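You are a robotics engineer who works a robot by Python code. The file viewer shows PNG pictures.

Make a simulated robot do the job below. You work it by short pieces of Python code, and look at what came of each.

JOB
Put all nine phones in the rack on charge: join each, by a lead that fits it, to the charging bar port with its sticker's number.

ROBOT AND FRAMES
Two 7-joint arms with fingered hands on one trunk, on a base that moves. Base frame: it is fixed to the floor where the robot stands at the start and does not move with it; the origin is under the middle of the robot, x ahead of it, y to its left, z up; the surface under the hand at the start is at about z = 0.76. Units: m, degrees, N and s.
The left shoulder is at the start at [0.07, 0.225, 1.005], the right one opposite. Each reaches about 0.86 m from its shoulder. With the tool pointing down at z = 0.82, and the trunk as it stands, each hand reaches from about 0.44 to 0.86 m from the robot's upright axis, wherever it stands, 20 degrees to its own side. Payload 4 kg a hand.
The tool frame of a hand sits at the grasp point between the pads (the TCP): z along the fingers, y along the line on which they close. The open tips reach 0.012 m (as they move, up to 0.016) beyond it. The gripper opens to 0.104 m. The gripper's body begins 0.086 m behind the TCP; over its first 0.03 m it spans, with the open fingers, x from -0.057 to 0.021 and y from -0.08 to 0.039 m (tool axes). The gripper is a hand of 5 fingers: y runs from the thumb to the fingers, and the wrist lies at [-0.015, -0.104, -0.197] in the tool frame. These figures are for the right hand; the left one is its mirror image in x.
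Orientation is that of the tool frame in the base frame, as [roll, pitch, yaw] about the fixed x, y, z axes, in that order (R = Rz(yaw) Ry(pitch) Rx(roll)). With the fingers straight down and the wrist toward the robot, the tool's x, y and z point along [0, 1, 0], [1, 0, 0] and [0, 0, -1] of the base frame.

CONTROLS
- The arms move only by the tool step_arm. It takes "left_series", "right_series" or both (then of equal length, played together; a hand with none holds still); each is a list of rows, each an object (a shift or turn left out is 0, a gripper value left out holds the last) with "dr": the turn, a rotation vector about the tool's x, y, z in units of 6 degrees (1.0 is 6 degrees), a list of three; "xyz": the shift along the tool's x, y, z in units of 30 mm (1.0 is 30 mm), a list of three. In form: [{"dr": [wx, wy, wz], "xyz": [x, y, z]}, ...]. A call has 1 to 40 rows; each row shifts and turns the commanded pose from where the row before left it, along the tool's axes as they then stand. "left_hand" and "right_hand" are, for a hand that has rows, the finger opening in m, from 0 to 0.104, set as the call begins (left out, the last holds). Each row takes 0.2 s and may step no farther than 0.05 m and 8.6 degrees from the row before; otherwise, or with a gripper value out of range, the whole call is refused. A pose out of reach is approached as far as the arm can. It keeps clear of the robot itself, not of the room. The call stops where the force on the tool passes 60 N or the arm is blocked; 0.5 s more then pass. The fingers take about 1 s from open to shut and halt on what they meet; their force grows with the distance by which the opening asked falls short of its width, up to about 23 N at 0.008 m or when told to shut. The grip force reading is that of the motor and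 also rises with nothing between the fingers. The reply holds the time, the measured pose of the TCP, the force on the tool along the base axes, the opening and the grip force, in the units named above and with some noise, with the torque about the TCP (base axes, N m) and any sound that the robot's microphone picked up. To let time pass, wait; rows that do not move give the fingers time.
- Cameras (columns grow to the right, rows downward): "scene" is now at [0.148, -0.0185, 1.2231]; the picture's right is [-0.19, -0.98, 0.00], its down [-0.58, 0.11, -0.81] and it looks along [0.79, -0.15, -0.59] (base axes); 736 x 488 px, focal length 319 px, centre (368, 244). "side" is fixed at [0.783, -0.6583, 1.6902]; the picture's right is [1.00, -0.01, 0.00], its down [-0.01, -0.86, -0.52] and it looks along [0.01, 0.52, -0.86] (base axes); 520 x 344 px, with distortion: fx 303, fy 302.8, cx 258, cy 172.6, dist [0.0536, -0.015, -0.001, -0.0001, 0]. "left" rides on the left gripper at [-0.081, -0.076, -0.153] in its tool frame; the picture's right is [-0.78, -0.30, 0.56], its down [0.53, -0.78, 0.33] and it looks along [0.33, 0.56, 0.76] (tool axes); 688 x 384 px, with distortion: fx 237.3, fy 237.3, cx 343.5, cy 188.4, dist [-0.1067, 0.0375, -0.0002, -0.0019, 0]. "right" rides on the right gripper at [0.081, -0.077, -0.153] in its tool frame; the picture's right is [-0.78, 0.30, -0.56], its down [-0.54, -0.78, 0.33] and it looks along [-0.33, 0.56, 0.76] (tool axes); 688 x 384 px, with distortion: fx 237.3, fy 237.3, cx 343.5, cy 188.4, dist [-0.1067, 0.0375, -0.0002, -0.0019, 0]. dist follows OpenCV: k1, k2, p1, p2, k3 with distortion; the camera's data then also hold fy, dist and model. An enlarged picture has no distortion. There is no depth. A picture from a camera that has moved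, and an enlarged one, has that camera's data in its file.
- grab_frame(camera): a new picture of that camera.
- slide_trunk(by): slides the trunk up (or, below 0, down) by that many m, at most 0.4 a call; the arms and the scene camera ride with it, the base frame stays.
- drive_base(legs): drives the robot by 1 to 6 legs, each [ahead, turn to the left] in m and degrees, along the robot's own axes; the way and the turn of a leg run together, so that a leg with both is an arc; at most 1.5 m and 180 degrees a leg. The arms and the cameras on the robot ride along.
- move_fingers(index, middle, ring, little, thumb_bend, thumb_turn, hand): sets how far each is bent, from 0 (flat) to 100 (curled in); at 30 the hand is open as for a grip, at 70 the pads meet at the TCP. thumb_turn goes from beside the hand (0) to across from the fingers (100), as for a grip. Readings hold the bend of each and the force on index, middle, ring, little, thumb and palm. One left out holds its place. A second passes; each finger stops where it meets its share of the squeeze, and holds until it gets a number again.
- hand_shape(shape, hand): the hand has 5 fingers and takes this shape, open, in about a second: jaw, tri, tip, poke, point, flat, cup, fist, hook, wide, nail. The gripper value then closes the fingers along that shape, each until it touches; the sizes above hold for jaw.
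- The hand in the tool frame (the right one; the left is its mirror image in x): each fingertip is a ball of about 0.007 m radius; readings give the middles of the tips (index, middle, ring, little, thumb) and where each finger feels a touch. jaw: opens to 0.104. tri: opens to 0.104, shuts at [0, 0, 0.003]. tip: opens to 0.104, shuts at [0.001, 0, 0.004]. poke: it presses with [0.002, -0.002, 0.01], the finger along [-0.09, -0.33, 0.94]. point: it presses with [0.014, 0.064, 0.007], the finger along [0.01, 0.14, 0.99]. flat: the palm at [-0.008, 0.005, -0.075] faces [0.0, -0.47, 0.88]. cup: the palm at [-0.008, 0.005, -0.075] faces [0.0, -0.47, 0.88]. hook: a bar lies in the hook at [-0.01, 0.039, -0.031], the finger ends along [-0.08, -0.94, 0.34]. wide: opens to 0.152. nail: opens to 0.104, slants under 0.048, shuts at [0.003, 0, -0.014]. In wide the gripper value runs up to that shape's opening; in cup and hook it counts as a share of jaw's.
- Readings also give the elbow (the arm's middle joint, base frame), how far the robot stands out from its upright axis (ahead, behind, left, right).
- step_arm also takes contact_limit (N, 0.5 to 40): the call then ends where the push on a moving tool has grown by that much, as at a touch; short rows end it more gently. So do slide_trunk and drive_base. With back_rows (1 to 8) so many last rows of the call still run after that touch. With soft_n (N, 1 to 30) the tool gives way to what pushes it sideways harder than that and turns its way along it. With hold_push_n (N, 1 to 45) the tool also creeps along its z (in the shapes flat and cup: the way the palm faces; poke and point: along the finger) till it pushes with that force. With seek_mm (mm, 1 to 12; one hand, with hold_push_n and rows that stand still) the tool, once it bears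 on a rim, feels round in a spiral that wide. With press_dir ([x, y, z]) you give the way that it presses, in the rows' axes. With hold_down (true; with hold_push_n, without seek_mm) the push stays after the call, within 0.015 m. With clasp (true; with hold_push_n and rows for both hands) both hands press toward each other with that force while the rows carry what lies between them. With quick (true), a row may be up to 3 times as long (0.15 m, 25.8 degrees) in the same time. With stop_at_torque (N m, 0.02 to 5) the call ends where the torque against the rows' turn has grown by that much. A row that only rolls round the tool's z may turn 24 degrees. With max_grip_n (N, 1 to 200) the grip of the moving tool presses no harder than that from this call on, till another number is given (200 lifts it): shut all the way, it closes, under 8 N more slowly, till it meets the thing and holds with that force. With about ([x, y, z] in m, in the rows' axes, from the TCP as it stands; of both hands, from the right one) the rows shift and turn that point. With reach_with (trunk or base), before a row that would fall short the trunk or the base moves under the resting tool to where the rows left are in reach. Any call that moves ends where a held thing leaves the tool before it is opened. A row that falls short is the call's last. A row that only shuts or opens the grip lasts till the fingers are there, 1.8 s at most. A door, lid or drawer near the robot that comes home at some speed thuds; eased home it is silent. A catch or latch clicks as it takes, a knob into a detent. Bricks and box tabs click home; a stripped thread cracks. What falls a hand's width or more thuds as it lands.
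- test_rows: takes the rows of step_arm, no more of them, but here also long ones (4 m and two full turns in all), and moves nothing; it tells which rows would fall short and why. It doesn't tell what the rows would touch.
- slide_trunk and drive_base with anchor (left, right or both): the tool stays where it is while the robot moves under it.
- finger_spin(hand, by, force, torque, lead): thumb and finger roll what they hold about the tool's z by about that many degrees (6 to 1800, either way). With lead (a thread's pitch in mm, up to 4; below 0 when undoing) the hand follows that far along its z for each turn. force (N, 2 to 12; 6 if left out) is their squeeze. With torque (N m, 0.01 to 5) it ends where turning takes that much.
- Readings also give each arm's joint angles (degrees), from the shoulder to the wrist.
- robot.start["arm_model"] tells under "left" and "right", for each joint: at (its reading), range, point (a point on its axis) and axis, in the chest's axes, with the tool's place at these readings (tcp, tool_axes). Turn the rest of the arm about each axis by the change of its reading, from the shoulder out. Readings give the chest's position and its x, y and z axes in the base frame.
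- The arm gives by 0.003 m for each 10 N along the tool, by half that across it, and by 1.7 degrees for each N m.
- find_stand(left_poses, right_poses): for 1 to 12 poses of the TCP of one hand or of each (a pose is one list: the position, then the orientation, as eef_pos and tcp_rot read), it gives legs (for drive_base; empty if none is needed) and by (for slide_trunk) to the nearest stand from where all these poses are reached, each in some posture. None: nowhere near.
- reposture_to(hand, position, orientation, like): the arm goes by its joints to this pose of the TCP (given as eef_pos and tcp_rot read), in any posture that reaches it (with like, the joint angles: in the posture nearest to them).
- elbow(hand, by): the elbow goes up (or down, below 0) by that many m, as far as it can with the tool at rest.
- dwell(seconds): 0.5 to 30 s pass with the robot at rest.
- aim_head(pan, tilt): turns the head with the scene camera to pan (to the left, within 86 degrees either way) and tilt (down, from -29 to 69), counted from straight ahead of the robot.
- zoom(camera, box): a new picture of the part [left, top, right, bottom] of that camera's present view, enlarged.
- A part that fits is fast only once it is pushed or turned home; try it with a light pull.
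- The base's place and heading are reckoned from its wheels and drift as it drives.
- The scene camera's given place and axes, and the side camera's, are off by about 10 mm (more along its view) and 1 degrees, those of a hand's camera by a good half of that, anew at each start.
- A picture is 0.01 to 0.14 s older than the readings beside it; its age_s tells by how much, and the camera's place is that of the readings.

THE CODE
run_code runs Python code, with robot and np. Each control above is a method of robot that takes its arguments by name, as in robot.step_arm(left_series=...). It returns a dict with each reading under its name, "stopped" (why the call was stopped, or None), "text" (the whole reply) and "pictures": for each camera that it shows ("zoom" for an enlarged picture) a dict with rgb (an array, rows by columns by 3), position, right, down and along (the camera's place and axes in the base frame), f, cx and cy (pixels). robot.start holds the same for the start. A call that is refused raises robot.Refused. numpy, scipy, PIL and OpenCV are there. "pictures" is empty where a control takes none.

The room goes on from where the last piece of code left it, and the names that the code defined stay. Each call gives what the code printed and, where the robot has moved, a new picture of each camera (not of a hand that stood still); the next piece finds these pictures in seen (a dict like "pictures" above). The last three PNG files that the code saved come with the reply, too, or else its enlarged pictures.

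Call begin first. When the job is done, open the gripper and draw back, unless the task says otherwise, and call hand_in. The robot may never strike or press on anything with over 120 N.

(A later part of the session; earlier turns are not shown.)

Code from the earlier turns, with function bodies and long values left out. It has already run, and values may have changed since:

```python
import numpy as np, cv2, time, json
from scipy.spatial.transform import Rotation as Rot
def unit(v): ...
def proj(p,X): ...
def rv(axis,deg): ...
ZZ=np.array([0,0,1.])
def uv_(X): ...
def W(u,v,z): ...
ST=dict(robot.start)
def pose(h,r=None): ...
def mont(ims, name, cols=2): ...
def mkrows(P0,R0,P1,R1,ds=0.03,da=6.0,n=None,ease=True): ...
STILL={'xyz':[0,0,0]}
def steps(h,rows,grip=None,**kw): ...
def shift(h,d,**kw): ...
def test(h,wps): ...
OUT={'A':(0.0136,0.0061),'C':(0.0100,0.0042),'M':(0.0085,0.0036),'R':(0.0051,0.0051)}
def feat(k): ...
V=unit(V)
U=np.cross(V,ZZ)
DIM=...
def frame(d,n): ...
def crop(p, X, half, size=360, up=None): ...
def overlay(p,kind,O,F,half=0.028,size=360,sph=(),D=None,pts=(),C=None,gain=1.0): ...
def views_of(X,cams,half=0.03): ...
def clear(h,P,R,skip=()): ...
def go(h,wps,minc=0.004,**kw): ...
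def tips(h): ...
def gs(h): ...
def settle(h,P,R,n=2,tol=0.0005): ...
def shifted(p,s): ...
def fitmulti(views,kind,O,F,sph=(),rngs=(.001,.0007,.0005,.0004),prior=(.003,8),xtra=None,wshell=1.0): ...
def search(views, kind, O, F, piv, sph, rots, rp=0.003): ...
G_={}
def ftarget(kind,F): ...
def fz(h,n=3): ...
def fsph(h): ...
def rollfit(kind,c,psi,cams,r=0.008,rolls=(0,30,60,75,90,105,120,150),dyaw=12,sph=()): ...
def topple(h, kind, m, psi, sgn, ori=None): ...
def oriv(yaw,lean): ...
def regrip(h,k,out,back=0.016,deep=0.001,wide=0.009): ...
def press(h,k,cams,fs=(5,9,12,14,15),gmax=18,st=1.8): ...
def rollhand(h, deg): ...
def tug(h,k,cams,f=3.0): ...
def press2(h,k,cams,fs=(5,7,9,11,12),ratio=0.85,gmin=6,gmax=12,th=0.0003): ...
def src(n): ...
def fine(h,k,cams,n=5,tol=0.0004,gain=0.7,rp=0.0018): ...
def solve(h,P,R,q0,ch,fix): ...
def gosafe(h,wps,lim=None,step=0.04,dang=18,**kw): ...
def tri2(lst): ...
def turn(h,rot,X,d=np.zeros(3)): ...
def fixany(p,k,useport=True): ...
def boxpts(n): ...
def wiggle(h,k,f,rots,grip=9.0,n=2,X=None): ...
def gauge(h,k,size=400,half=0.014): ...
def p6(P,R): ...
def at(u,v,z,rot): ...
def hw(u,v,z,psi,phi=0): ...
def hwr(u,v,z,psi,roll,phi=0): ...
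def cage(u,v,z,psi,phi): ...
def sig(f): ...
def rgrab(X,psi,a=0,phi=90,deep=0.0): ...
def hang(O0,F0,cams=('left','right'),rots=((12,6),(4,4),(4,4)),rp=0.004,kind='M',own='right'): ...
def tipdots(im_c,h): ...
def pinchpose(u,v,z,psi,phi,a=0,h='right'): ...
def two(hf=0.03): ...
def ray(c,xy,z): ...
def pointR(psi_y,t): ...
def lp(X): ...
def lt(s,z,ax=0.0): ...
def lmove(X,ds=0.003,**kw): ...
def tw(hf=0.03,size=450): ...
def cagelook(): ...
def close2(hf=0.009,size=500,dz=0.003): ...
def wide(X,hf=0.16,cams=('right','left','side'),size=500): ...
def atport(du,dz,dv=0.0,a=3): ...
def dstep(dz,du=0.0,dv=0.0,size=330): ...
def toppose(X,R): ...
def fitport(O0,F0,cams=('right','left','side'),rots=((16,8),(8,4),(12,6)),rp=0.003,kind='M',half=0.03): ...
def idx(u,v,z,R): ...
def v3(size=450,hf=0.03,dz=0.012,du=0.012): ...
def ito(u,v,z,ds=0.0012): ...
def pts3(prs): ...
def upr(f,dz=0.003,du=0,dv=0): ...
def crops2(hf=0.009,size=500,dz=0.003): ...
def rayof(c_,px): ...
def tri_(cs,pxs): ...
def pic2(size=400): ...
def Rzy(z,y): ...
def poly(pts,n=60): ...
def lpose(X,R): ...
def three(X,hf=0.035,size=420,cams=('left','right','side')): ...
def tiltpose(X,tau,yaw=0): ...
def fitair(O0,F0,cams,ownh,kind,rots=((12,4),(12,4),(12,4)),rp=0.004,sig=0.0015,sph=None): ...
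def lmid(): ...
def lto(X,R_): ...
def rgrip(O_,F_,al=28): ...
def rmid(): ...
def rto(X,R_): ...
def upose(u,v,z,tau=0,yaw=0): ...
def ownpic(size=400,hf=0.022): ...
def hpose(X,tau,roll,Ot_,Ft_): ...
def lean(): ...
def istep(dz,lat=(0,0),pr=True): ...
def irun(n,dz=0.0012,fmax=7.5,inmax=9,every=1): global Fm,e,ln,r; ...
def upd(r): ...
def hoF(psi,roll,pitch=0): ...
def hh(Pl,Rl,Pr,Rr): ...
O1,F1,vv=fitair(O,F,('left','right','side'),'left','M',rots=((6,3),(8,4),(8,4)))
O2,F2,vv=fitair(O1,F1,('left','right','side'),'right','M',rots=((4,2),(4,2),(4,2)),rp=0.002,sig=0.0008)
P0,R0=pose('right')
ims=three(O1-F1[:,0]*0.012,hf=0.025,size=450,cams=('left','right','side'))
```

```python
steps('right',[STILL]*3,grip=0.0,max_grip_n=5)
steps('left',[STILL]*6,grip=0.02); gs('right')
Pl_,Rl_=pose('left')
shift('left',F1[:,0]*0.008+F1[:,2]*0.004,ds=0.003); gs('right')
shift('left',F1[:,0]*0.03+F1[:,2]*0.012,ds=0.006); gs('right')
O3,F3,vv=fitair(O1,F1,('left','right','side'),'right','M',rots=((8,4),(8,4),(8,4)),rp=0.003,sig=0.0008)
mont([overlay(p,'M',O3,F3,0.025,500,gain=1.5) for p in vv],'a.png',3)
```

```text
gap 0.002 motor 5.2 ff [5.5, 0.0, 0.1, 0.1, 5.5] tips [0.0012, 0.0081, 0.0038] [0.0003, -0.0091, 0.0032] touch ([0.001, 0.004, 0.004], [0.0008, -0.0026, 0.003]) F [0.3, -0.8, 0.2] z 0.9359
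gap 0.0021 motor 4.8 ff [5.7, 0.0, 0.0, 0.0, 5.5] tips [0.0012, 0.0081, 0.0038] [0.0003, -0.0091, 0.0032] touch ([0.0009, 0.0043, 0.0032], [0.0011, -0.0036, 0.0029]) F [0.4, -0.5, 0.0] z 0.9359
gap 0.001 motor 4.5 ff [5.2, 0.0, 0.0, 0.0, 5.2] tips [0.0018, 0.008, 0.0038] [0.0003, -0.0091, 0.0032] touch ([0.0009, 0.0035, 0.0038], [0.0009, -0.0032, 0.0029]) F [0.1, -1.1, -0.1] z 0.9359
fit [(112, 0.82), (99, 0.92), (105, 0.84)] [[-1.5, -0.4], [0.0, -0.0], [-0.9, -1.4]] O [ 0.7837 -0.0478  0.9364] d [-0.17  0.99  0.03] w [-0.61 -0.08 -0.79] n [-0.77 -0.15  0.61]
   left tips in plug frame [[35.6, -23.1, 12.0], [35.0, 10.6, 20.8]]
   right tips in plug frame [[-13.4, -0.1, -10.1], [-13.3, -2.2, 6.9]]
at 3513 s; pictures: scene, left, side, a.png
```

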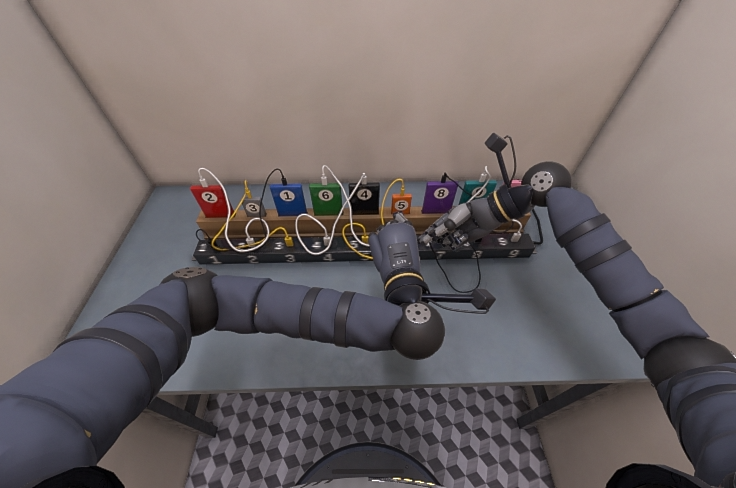

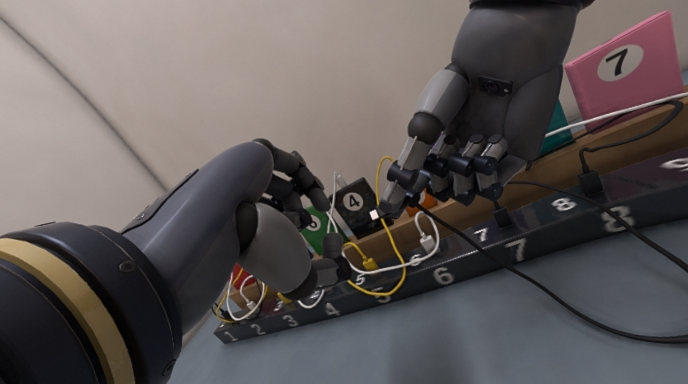

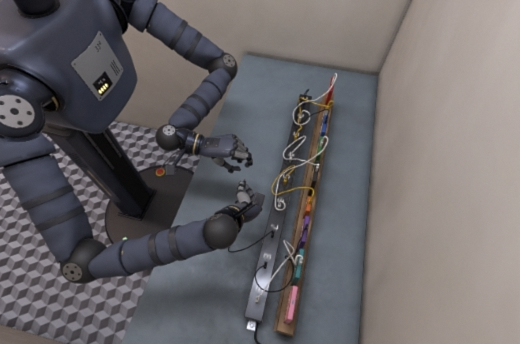

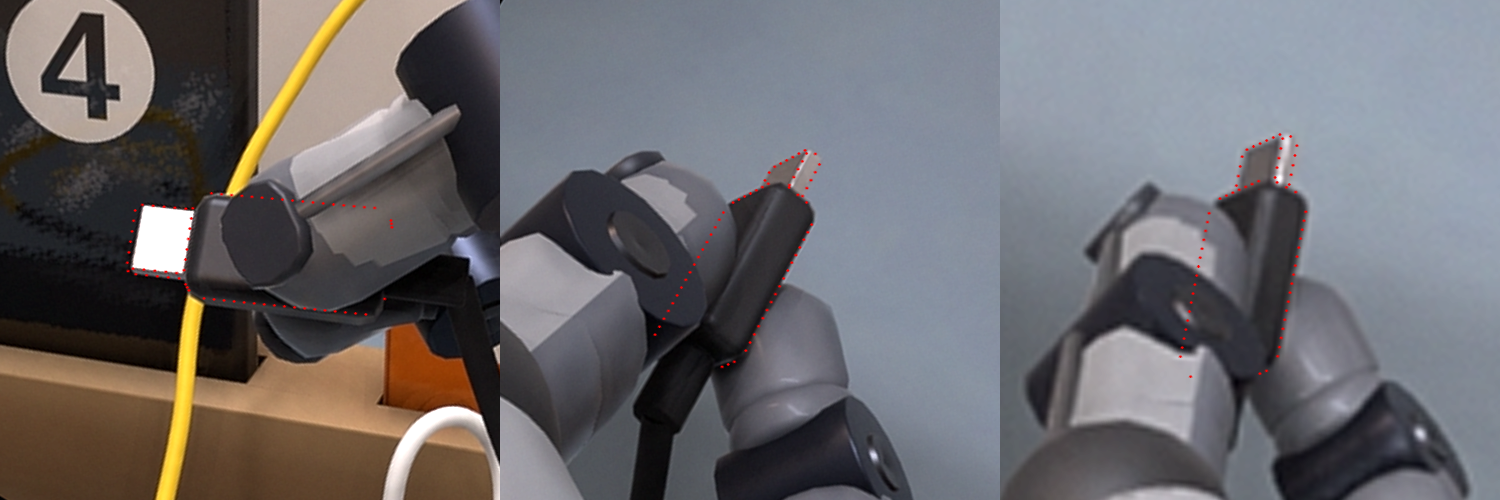

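```python
h='right'; k=('p',7); C=feat(k)[0]; print(uv_(C),feat(k)[1:])
P,R=pose('right')
n_=unit(0.5*F3[:,2]+0.5*unit(tips('right')[4]-tips('right')[0])); Fx=frame(F3[:,0],n_)
G_['right']=dict(kind='M',Ot=R.T@(O3-P),Ft=R.T@Fx,off=np.zeros(3)); g=G_['right']
print(np.round(g['Ft'],2),np.round(g['Ot']*1000,1))
shift('left',W(-0.02,0.14,0.02),ds=0.015)
Pa,Ra=upose(0.80,-0.14,0.99); Pb,Rb=upose(0.85,-0.30,1.0)
print(np.round(uv_(Ra[:,2]),2),np.round(uv_(Ra[:,1]),2),hh(*pose('left'),Pa,Ra))
gosafe('right',[(Pa,Ra)],ds=0.01); gs('right')
mont(three(W(0.8,-0.14,0.99),hf=0.04,size=450,cams=('right','left','side'))+three(W(0.85,-0.2,0.9),hf=0.17,size=450,cams=('left','side','scene')),'a.png',3)
```

```text
[ 0.9766 -0.3203  0.9165] ('M',)
[[ 0.43 -0.89 -0.14]
 [-0.07  0.12 -0.99]
 [ 0.9   0.44 -0.01]] [ 5.5 -2.9 16. ]
[ 0.01 -0.44 -0.9 ] [ 0.99 -0.12  0.07] (np.float64(0.087), 'kn_i', 'cam')
wp [ 0.8024 -0.1395  1.0052] elbow [ 0.6176 -0.3546  1.1688] [  83.   36.  -86.  117.   39. -110.   70.] (0.1624, 'forearm0.0', 'wallR')
gap 0.0003 motor 5.2 ff [5.9, 0.1, 0.1, 0.0, 5.9] tips [0.0018, 0.008, 0.0038] [0.0008, -0.0078, 0.0032] touch ([0.0007, 0.0044, 0.004], [0.0017, -0.0036, 0.0024]) F [-0.3, -0.8, 0.2] z 1.0052
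at 3523 s; pictures: scene, right, left, side, a.png
```

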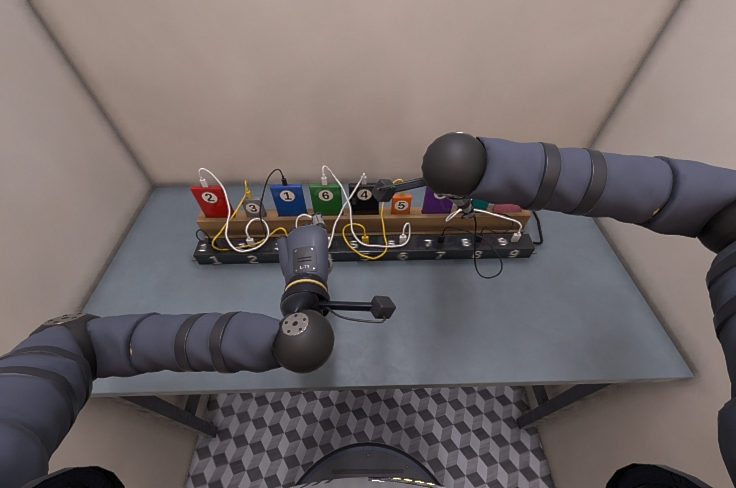

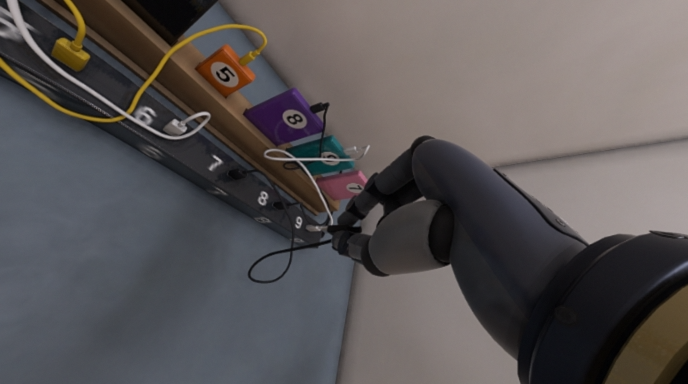

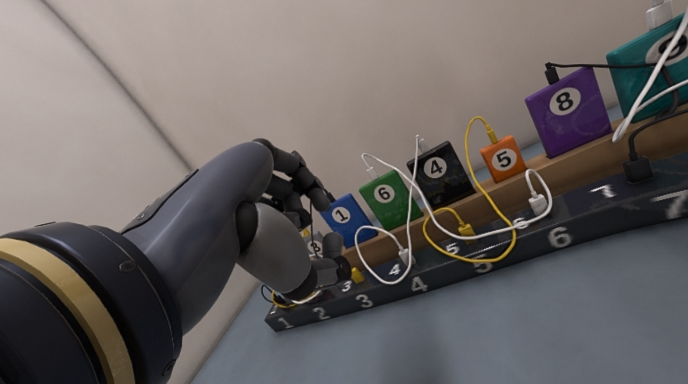

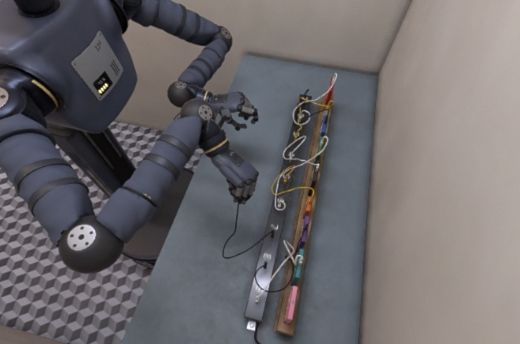

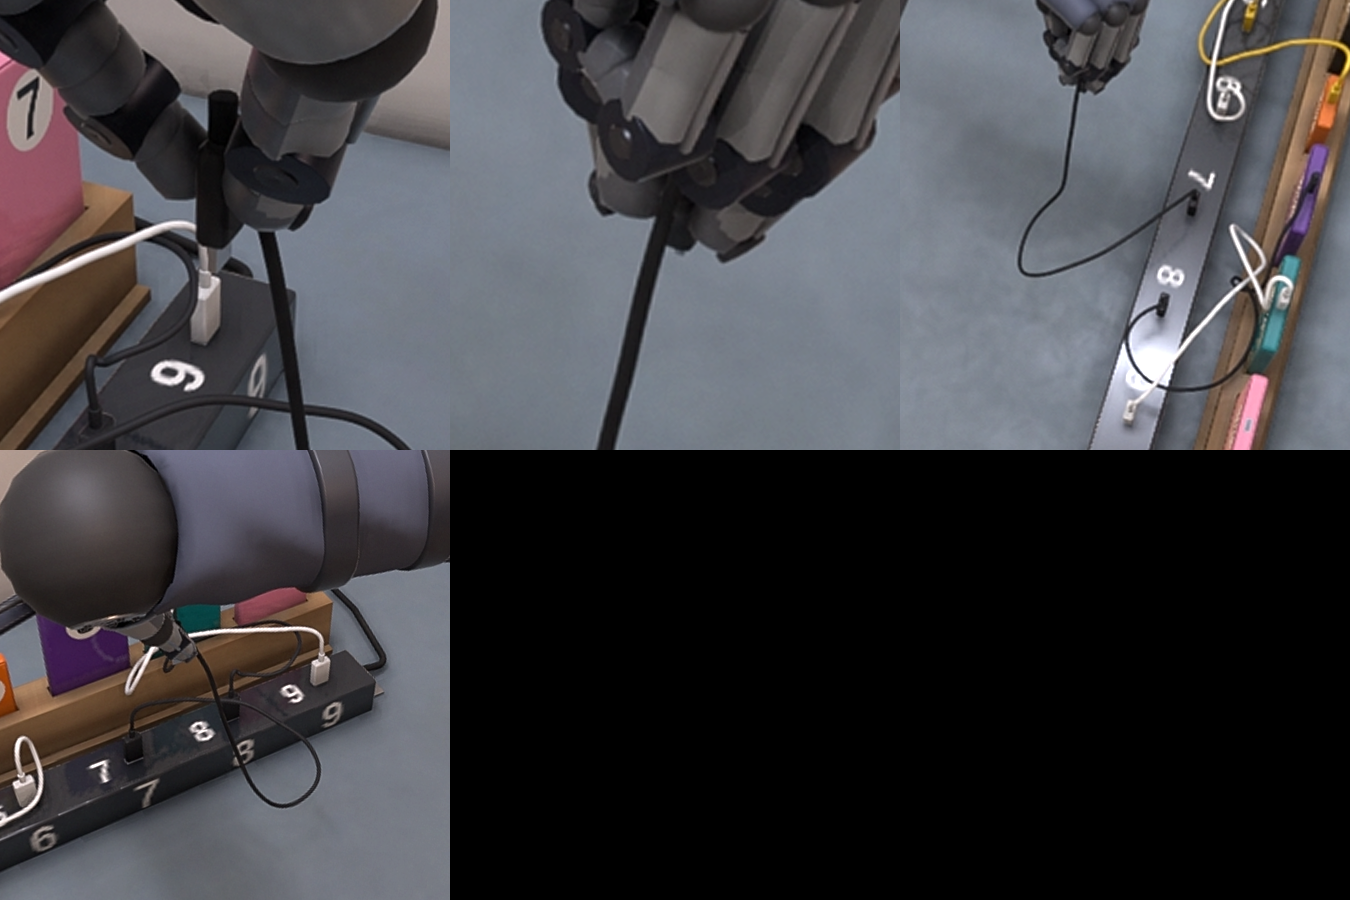

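```python
gosafe('right',[upose(0.85,-0.32,1.01)],ds=0.012); gs('right')
Pf,Rf=upose(0.9766,-0.3203,0.9165); Pf2,Rf2=upose(0.9766,-0.3203,1.0)
camT=np.array([-0.081,-0.076,-0.153]); cr=np.array([-0.78,-0.30,0.56]); cd=np.array([0.53,-0.78,0.33]); ca=np.array([0.33,0.56,0.76])
res=[]
for cu,cv_,cz in [(0.62,-0.2,0.96),(0.66,-0.2,0.96),(0.66,-0.16,0.96),(0.70,-0.2,0.96),(0.70,-0.16,0.96),(0.66,-0.24,0.96)]:
    for pit in (55,70):
        for yw in (0,15):
            Rl=rv(ZZ,yw)@Rzy(U*np.sin(np.radians(pit))-ZZ*np.cos(np.radians(pit)),ZZ+U); Cc=W(cu,cv_,cz); Pl=Cc-Rl@camT
            t=Rl.T@unit(C+ZZ*0.005-Cc); x,y=t@cr/(t@ca),t@cd/(t@ca); r2=x*x+y*y; f_=1-0.1067*r2+0.0375*r2*r2
            px=(343+237*x*f_,188+237*y*f_)
            if not(380<px[0]<650 and 30<px[1]<350): continue
            tl=test('left',[(Pl,Rl)])
            print((cu,cv_,cz,pit,yw),np.round(px),'tcp',np.round(uv_(Pl),3),hh(Pl,Rl,Pf,Rf),hh(Pl,Rl,*pose('right'))[0],clear('left',Pl,Rl),tl[:60].replace('\n',' '))
print(uv_(ST['right_elbow']))
```

```text
wp [ 0.8514 -0.3174  1.0284] elbow [ 0.52   -0.4519  1.1907] [ 87.  60. -86. 110.  42. -87.  48.] (0.0662, 'forearm0.0', 'wallR')
gap 0.0003 motor 5.2 ff [6.1, 0.0, 0.1, 0.0, 5.9] tips [0.0018, 0.008, 0.0038] [0.0008, -0.0078, 0.0032] touch ([0.0, 0.0041, 0.0038], [0.0015, -0.0026, 0.003]) F [0.2, 0.8, 0.0] z 1.0284
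(0.62, -0.2, 0.96, 55, 0) [508. 116.] tcp [ 0.789 -0.119  0.934] (np.float64(0.105), 'pip_i', 'cam') 0.104 (0.161, 'wrist', 'table') every row is in reach left fingertips at the last pose, as n
(0.62, -0.2, 0.96, 55, 15) [610.  57.] tcp [ 0.762 -0.078  0.934] (np.float64(0.141), 'pip_i', 'cam') 0.119 (0.161, 'thenar', 'table') every row is in reach left fingertips at the last pose, as n
(0.62, -0.2, 0.96, 70, 0) [556. 175.] tcp [ 0.79  -0.119  0.979] (np.float64(0.105), 'pip_i', 'cam') 0.077 (0.1474, 'wrist', 'table') every row is in reach left fingertips at the last pose, as n
(0.66, -0.2, 0.96, 55, 0) [521. 112.] tcp [ 0.829 -0.119  0.934] (np.float64(0.072), 'pip_i', 'cam') 0.101 (0.1504, 'pip_m', 'ph8') every row is in reach left fingertips at the last pose, as n
(0.66, -0.2, 0.96, 55, 15) [639.  47.] tcp [ 0.802 -0.078  0.934] (np.float64(0.109), 'pip_i', 'cam') 0.111 (0.1603, 'wrist', 'table') every row is in reach left fingertips at the last pose, as n
(0.66, -0.2, 0.96, 70, 0) [572. 172.] tcp [ 0.83  -0.119  0.979] (np.float64(0.068), 'pip_i', 'cam') 0.069 (0.1467, 'wrist', 'table') every row is in reach left fingertips at the last pose, as n
(0.66, -0.16, 0.96, 55, 0) [556.  90.] tcp [ 0.829 -0.079  0.934] (np.float64(0.092), 'pip_i', 'cam') 0.115 (0.1526, 'pip_i', 'ph8') every row is in reach left fingertips at the last pose, as n
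(0.66, -0.16, 0.96, 70, 0) [615. 150.] tcp [ 0.83  -0.079  0.979] (np.float64(0.088), 'pip_i', 'cam') 0.086 (0.1467, 'wrist', 'table') every row is in reach left fingertips at the last pose, as n
(0.7, -0.2, 0.96, 55, 0) [539. 107.] tcp [ 0.869 -0.119  0.934] (np.float64(0.044), 'pip_i', 'cam') 0.104 (0.1144, 'pip_m', 'ph8') every row is in reach left fingertips at the last pose, as n
(0.7, -0.2, 0.96, 70, 0) [593. 167.] tcp [ 0.87  -0.119  0.979] (np.float64(0.033), 'pip_i', 'cam') 0.076 (0.1406, 'dip_m', 'ph8') every row is in reach left fingertips at the last pose, as n
(0.7, -0.16, 0.96, 55, 0) [582.  80.] tcp [ 0.869 -0.079  0.934] (np.float64(0.069), 'pip_i', 'cam') 0.121 (0.1171, 'pip_i', 'ph8') every row is in reach left fingertips at the last pose, as n
(0.66, -0.24, 0.96, 55, 0) [489. 132.] tcp [ 0.829 -0.159  0.934] (np.float64(0.065), 'pip_i', 'cam') 0.095 (0.1504, 'pip_m', 'ph8') every row is in reach left fingertips at the last pose, as n
(0.66, -0.24, 0.96, 55, 15) [575.  83.] tcp [ 0.802 -0.118  0.934] (np.float64(0.092), 'pip_i', 'cam') 0.1 (0.1603, 'wrist', 'table') left hand would fall short: row 3 (row 3: the arm would meet
(0.66, -0.24, 0.96, 70, 0) [535. 191.] tcp [ 0.83  -0.159  0.979] (np.float64(0.06), 'pip_i', 'cam') 0.066 (0.1467, 'wrist', 'table') every row is in reach left fingertips at the last pose, as n
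(0.66, -0.24, 0.96, 70, 15) [641. 143.] tcp [ 0.803 -0.118  0.979] (np.float64(0.09), 'pip_i', 'cam') 0.069 (0.1467, 'wrist', 'table') left hand would fall short: row 3 (row 3: the arm would meet
[ 0.52   -0.4519  1.1907]
at 3531 s; pictures: scene, right, side
```

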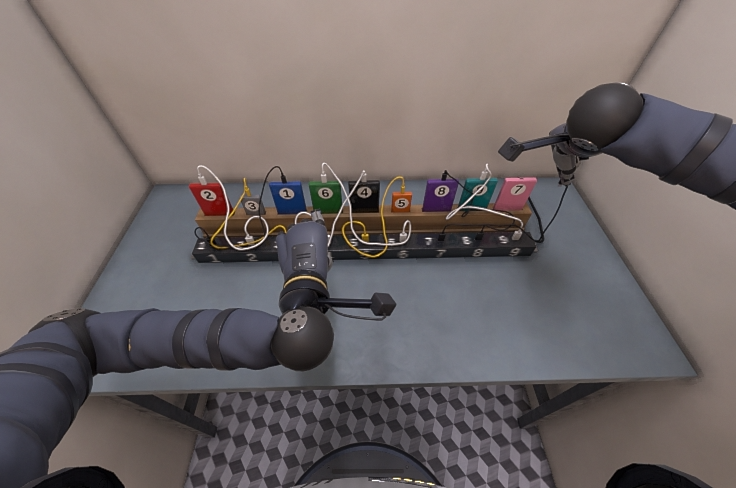

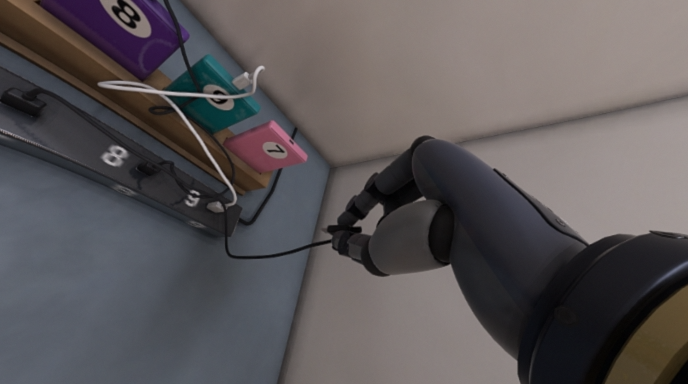

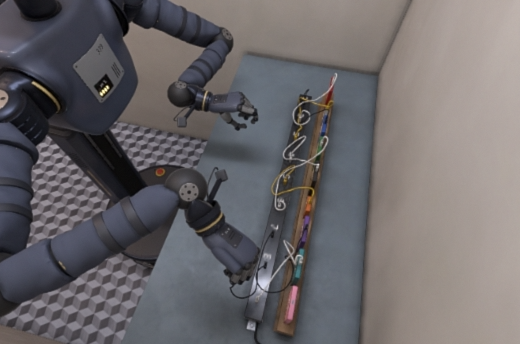

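```python
Rl=Rzy(U*np.sin(np.radians(55))-ZZ*np.cos(np.radians(55)),ZZ+U); Cc=W(0.665,-0.215,0.955); Pl=Cc-Rl@camT
gosafe('left',[(Pl-U*0.04+V*0.06,Rl),(Pl,Rl)],ds=0.015)
ims=three(W(0.89,-0.27,0.89),hf=0.14,size=620,cams=('left','right','side'))
mont(ims,'a.png',3)
```

```text
wp [ 0.7935 -0.0744  0.9306] elbow [0.587  0.2535 0.9789] [ 46.  -0. -94.  92. -46. -95.  91.] (0.1541, 'forearm0.4', 'table')
wp [ 0.8336 -0.1337  0.9295] elbow [0.5827 0.1916 0.9845] [ 46. -11. -89.  74. -46. -87.  92.] (0.1446, 'pip_m', 'ph8')
at 3540 s; pictures: scene, left, side, a.png
```

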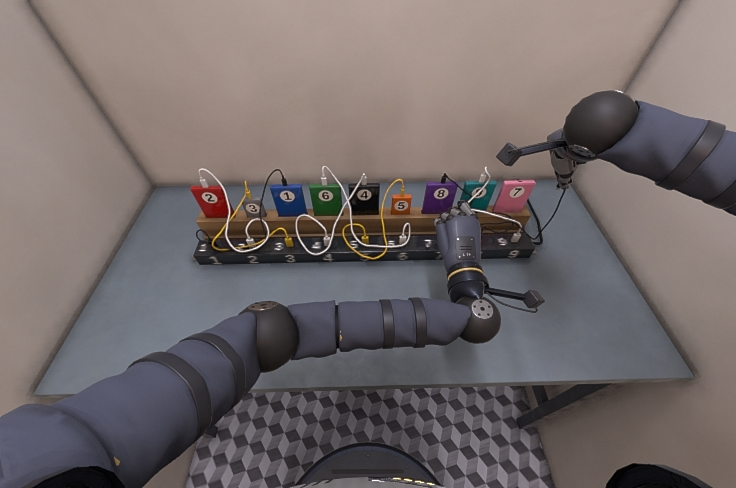

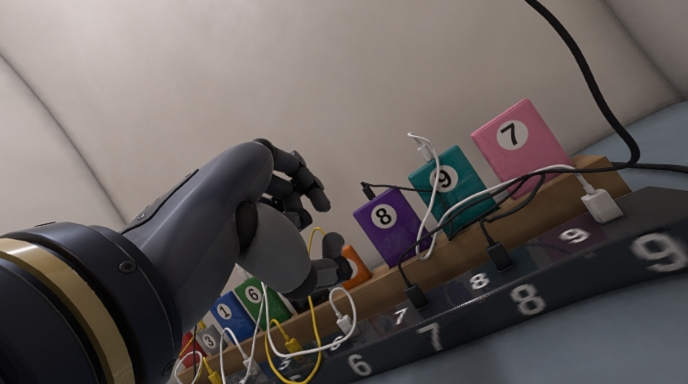

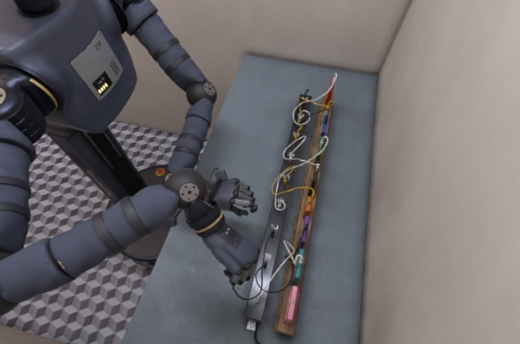

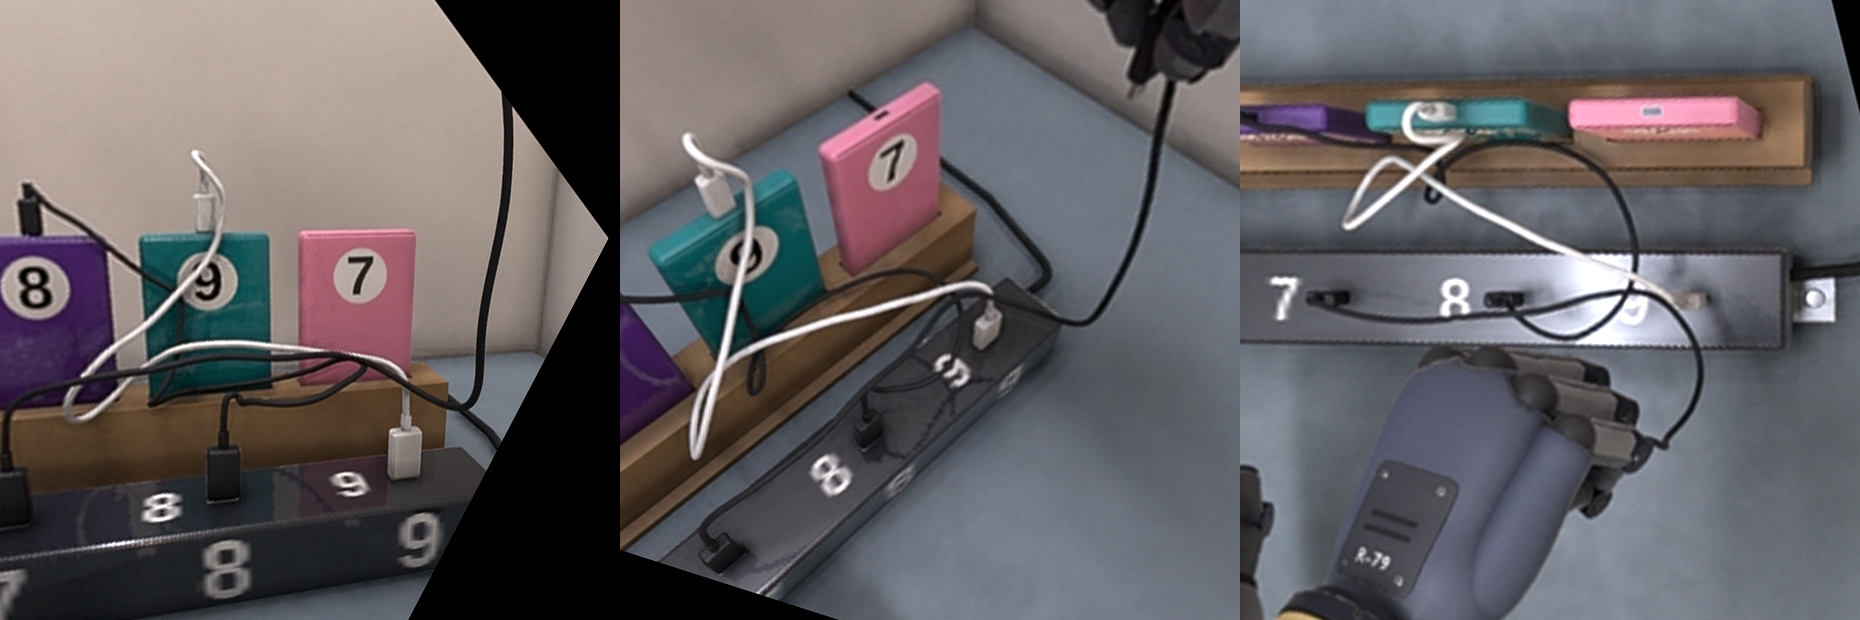

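```python
gosafe('right',[upose(0.93,-0.322,1.0),upose(0.9766,-0.3203,0.962)],ds=0.008); gs('right')
ims=three(W(0.93,-0.30,0.90),hf=0.11,size=600,cams=('left','right','side'))+three(C+ZZ*0.03,hf=0.045,size=600,cams=('left','right','side'))
mont(ims,'a.png',3)
print(hh(*pose('left'),*pose('right')))
```

```text
wp [ 0.932  -0.3195  1.0165] elbow [ 0.568  -0.4134  1.1939] [ 87.  49. -88.  89.  41. -78.  44.] (0.1032, 'forearm0.0', 'wallR')
wp [ 0.9799 -0.3169  0.978 ] elbow [ 0.6002 -0.3809  1.1739] [ 83.  42. -88.  75.  39. -71.  41.] (0.0864, 'dip_m', 'ph7')
gap 0.0003 motor 5.1 ff [5.9, 0.0, 0.0, 0.0, 5.7] tips [0.0018, 0.008, 0.0038] [0.0008, -0.0078, 0.0032] touch ([0.0005, 0.0037, 0.0036], [0.001, -0.0032, 0.003]) F [0.6, 0.6, -0.2] z 0.978
(np.float64(0.098), 'pip_i', 'cam')
at 3548 s; pictures: scene, right, side, a.png
```

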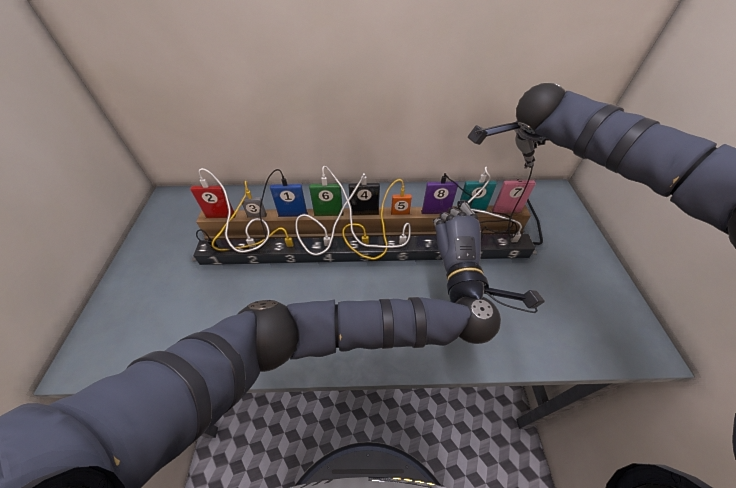

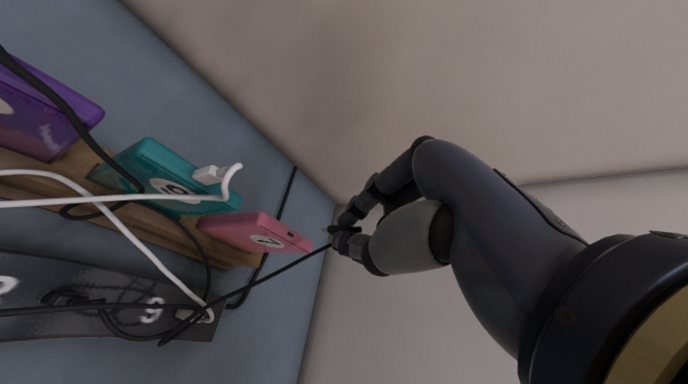

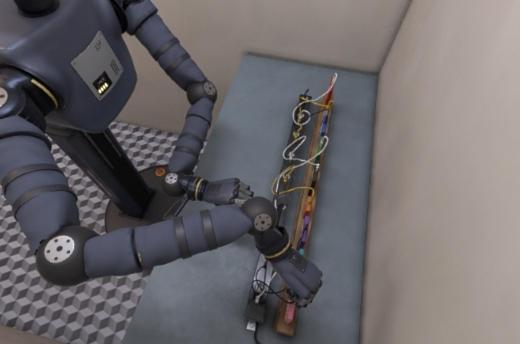

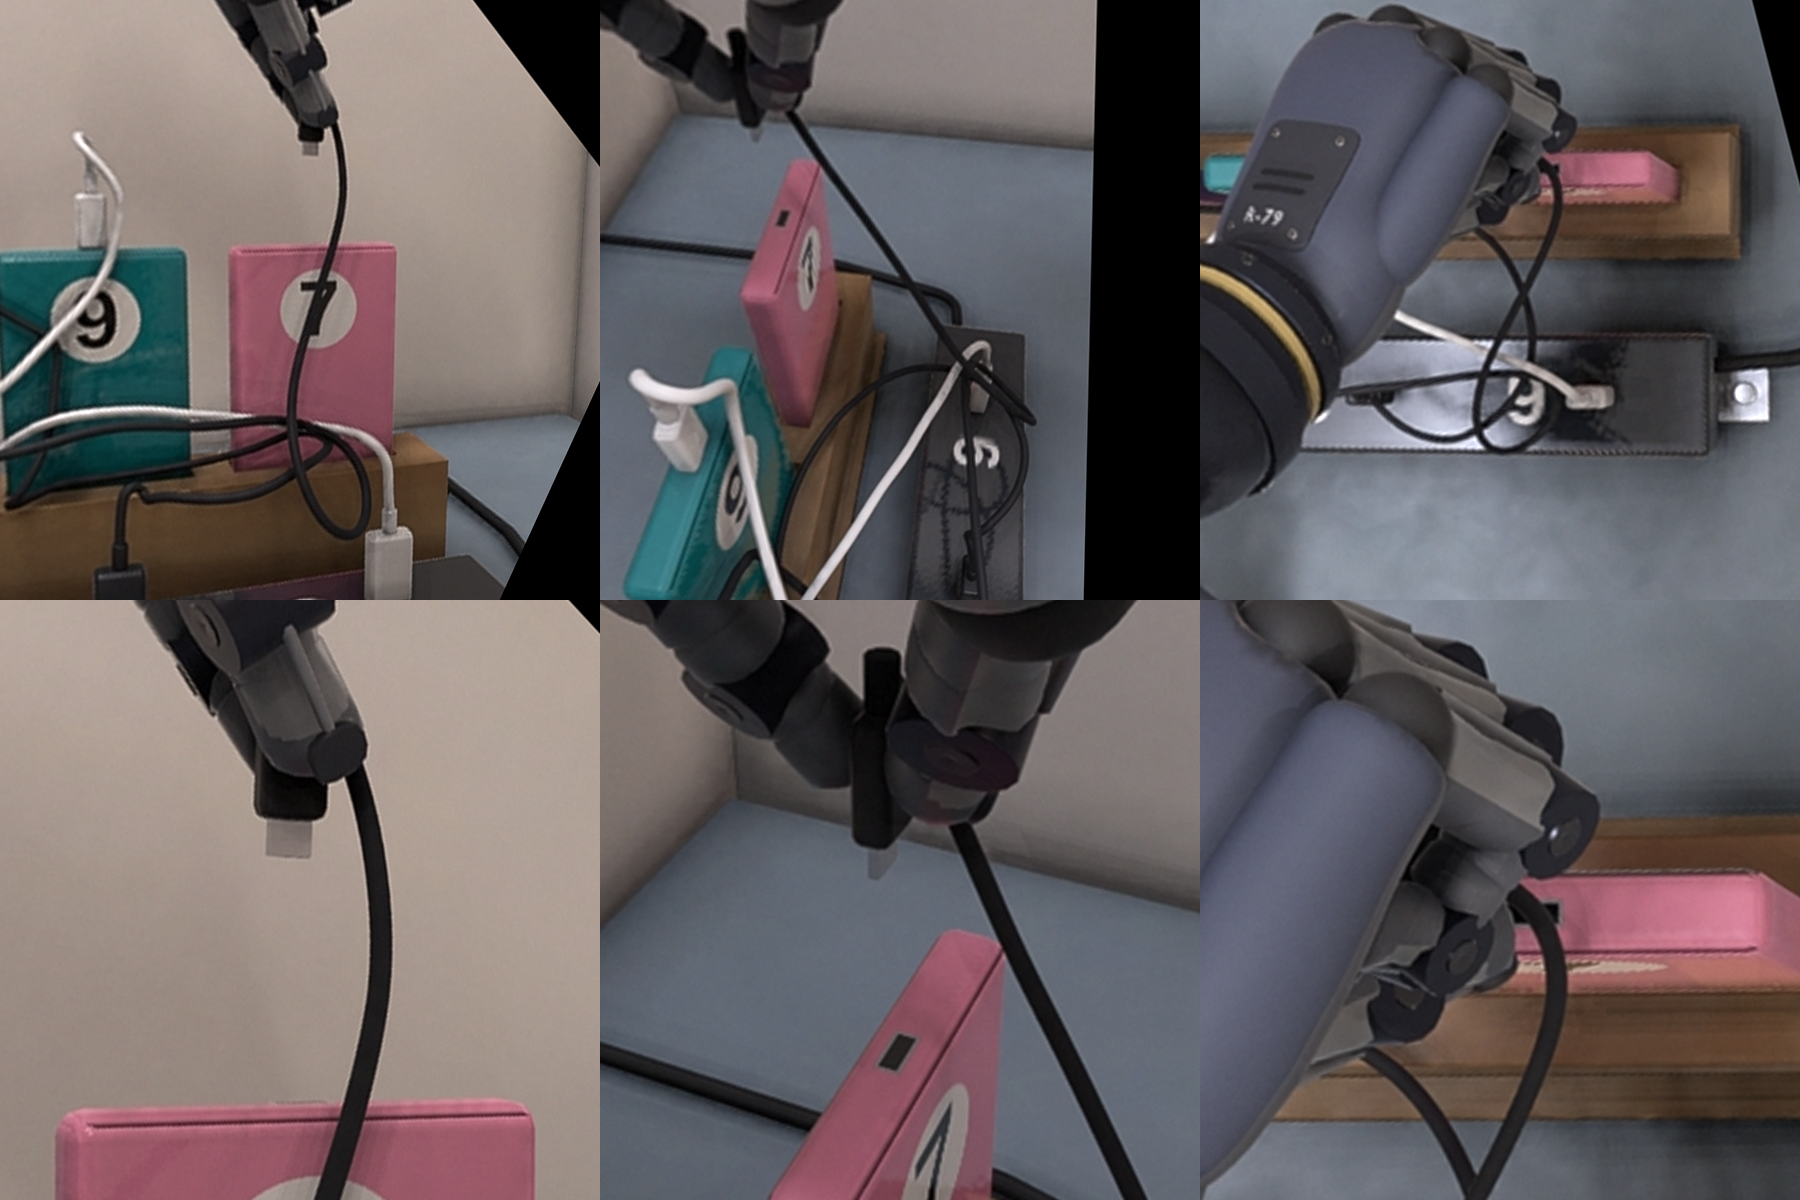

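```python
cams=['right','left']
P_,R_=upose(0.9766,-0.3203,0.9165+0.006+0.005); go('right',[(P_,R_)],minc=0.002,ds=0.004) if False else steps('right',mkrows(*pose('right'),P_,R_,0.004,2)+[STILL]*3)
gs('right')
def rawc(hf=0.011,size=600,dz=0.004):
    X=C+ZZ*dz; return [crop(p,X,hf,size) for p in views_of(X,['right','left'],0.02)]
def showc(cs,gain=1.5,pts=None):
    out=[]
    for c_ in cs:
        im=np.clip(c_['rgb']*gain,0,255).astype(np.uint8).copy(); n=im.shape[0]
        for t in range(0,n,50):
            L=10 if t%100 else 18
            cv2.line(im,(t,0),(t,L),(0,255,0),1); cv2.line(im,(0,t),(L,t),(0,255,0),1)
        for X in (pts or []):
            a=proj(c_,X); cv2.circle(im,(int(a[0]*16),int(a[1]*16)),24,(0,255,0),-1,cv2.LINE_AA,4)
        out.append(im)
    return out
print(OUT['M'])
cs=rawc(); a_,b_=OUT['M']
mont(showc(cs,pts=[C+V*a_/2*i+U*b_/2*j for i in(-1,1) for j in(-1,1)]),'a.png',2)
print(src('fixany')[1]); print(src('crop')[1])
```

```text
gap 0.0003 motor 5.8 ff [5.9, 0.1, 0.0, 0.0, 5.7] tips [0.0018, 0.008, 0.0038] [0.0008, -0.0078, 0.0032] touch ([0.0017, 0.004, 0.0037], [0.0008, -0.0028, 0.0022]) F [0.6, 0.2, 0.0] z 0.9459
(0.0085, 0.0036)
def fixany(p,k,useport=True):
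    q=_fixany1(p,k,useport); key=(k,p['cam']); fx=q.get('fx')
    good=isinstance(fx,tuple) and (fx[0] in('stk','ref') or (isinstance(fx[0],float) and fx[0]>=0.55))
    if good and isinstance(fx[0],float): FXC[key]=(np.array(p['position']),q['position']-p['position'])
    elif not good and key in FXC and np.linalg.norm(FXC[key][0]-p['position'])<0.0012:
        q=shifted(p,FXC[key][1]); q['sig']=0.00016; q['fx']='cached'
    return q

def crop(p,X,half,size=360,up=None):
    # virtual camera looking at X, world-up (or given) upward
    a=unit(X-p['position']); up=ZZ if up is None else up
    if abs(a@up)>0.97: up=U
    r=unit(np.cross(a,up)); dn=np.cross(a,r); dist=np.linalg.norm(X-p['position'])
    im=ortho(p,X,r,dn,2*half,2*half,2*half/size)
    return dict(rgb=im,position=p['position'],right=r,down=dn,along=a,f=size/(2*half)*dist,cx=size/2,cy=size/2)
at 3550 s; pictures: scene, right, side, a.png
```

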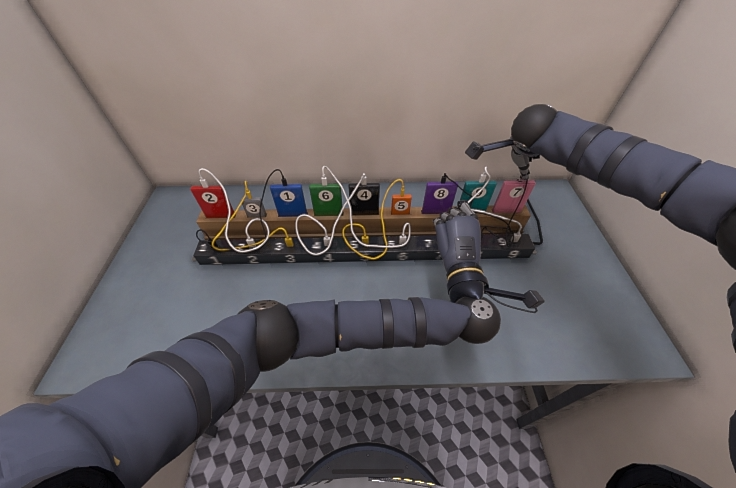

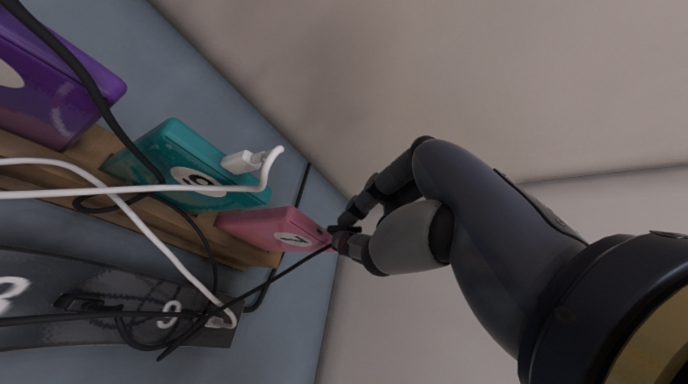

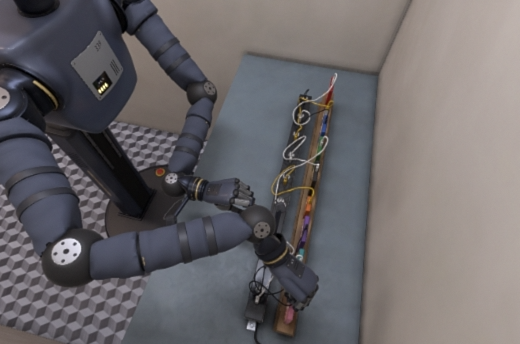

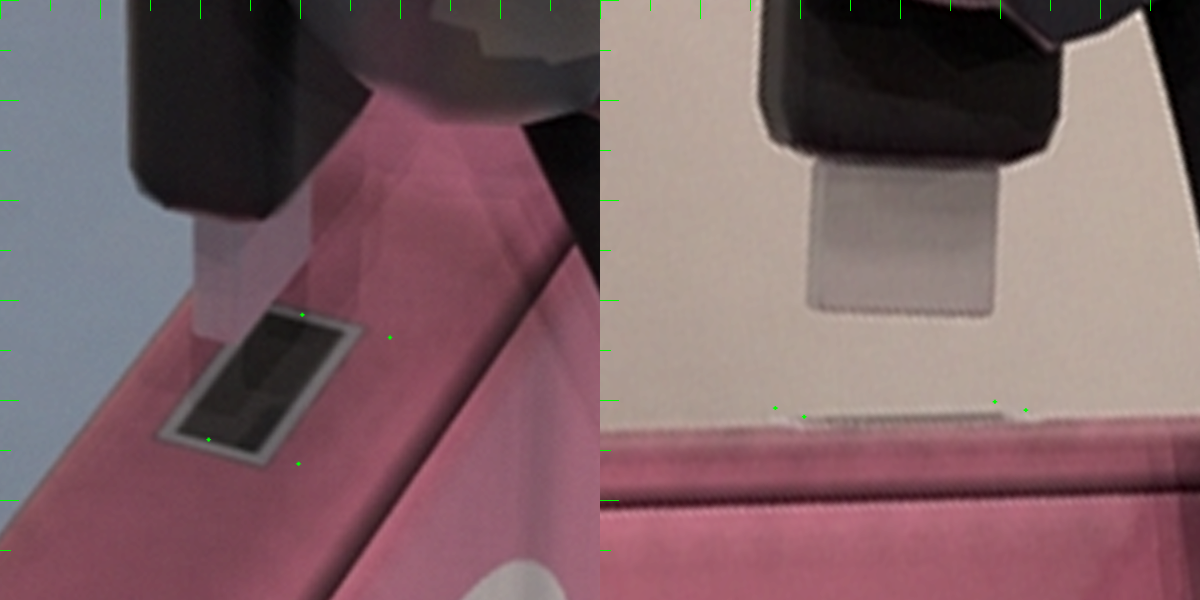

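```python
cl=cs[1]; LSH=-(7*cl['right']+10.5*cl['down'])*0.022/600
def vs7(half=0.024,dz=0.008):
    out=[]
    for p in views_of(C+ZZ*dz,['right','left'],half):
        if p['cam']=='right': q=fixany(p,k,True)
        else: q=shifted(p,LSH); q['sig']=0.0001; q['fx']='man'
        out.append(q)
    return out
def m7(size=500,hf=0.011,rots=((2,2),(2,2),(4,2)),rp=0.0015):
    P,R=pose(h); off=g.get('off',np.zeros(3)); O=P+R@g['Ot']+off; F=R@g['Ft']; vs=vs7(); sph=[(c+off,r) for c,r in fsph(h)]
    O,F=search(vs,'M',O,F,O,sph,rots,rp); O,F,vv,q,S=fitmulti(vs,'M',O,F,sph)
    g.update(Ot=R.T@(O-off-P),Ft=R.T@F,O=O,F=F)
    e=O+F[:,0]*DIM['M']['ls']-C; w=Rot.from_matrix(F@ftarget('M',F).T).as_rotvec()
    print('tip',np.round(uv_(e)*1000,2),'rot',np.round(np.degrees(uv_(w)),1),q,[p.get('fx') for p in vs],np.round(S*1000,1).tolist())
    pts=[C+V*a_/2*i+U*b_/2*j for i in(-1,1) for j in(-1,1)]
    return e,w,[overlay(p,'M',O,F,hf,size,sph=sph,pts=pts,C=C+ZZ*0.005,gain=1.5) for p in vv]
e,w,ims=m7(size=600,rots=((4,2),(4,2),(6,3)),rp=0.003)
mont(ims,'a.png',2)
```

```text
tip [0.41 0.1  3.79] rot [2.1 0.7 2.5] [(105, 0.88), (104, 0.8)] [(0.73, [-1.3, -0.5, -0.2]), 'man'] [[-0.0, -0.0], [0.0, -0.0]]
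at 3550 s; pictures: a.png
```

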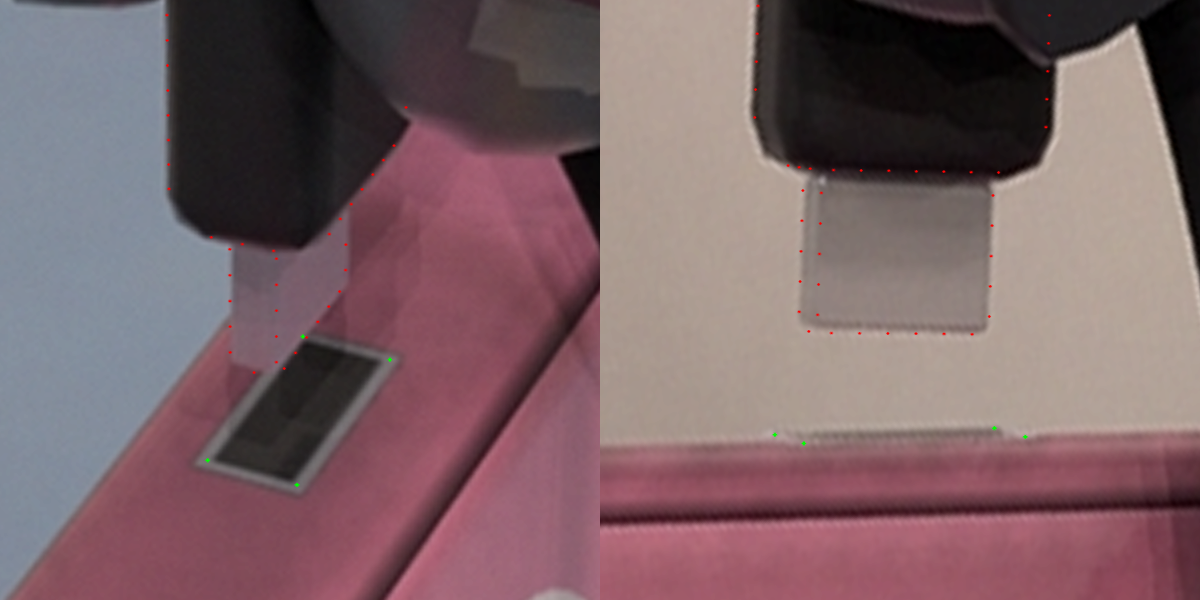

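```python
tipX=C+e
turn(h,(-2.1,-1.0,0),tipX,d=W(-0.0004,-0.0001,-0.0022)); steps(h,[STILL]*2)
e,w,ims=m7(size=600)
mont(ims,'a.png',2); print(np.round(uv_(fz(h,2)),1))
```

```text
tip [-0.09  0.3   1.54] rot [-0.2 -0.5  1.6] [(104, 0.88), (100, 0.78)] [(0.53, [0.1, -0.5, 0.8]), 'man'] [[-0.2, -0.1], [0.0, -0.0]]
[-0.3 -0.   0. ]
at 3552 s; pictures: scene, side, a.png
```

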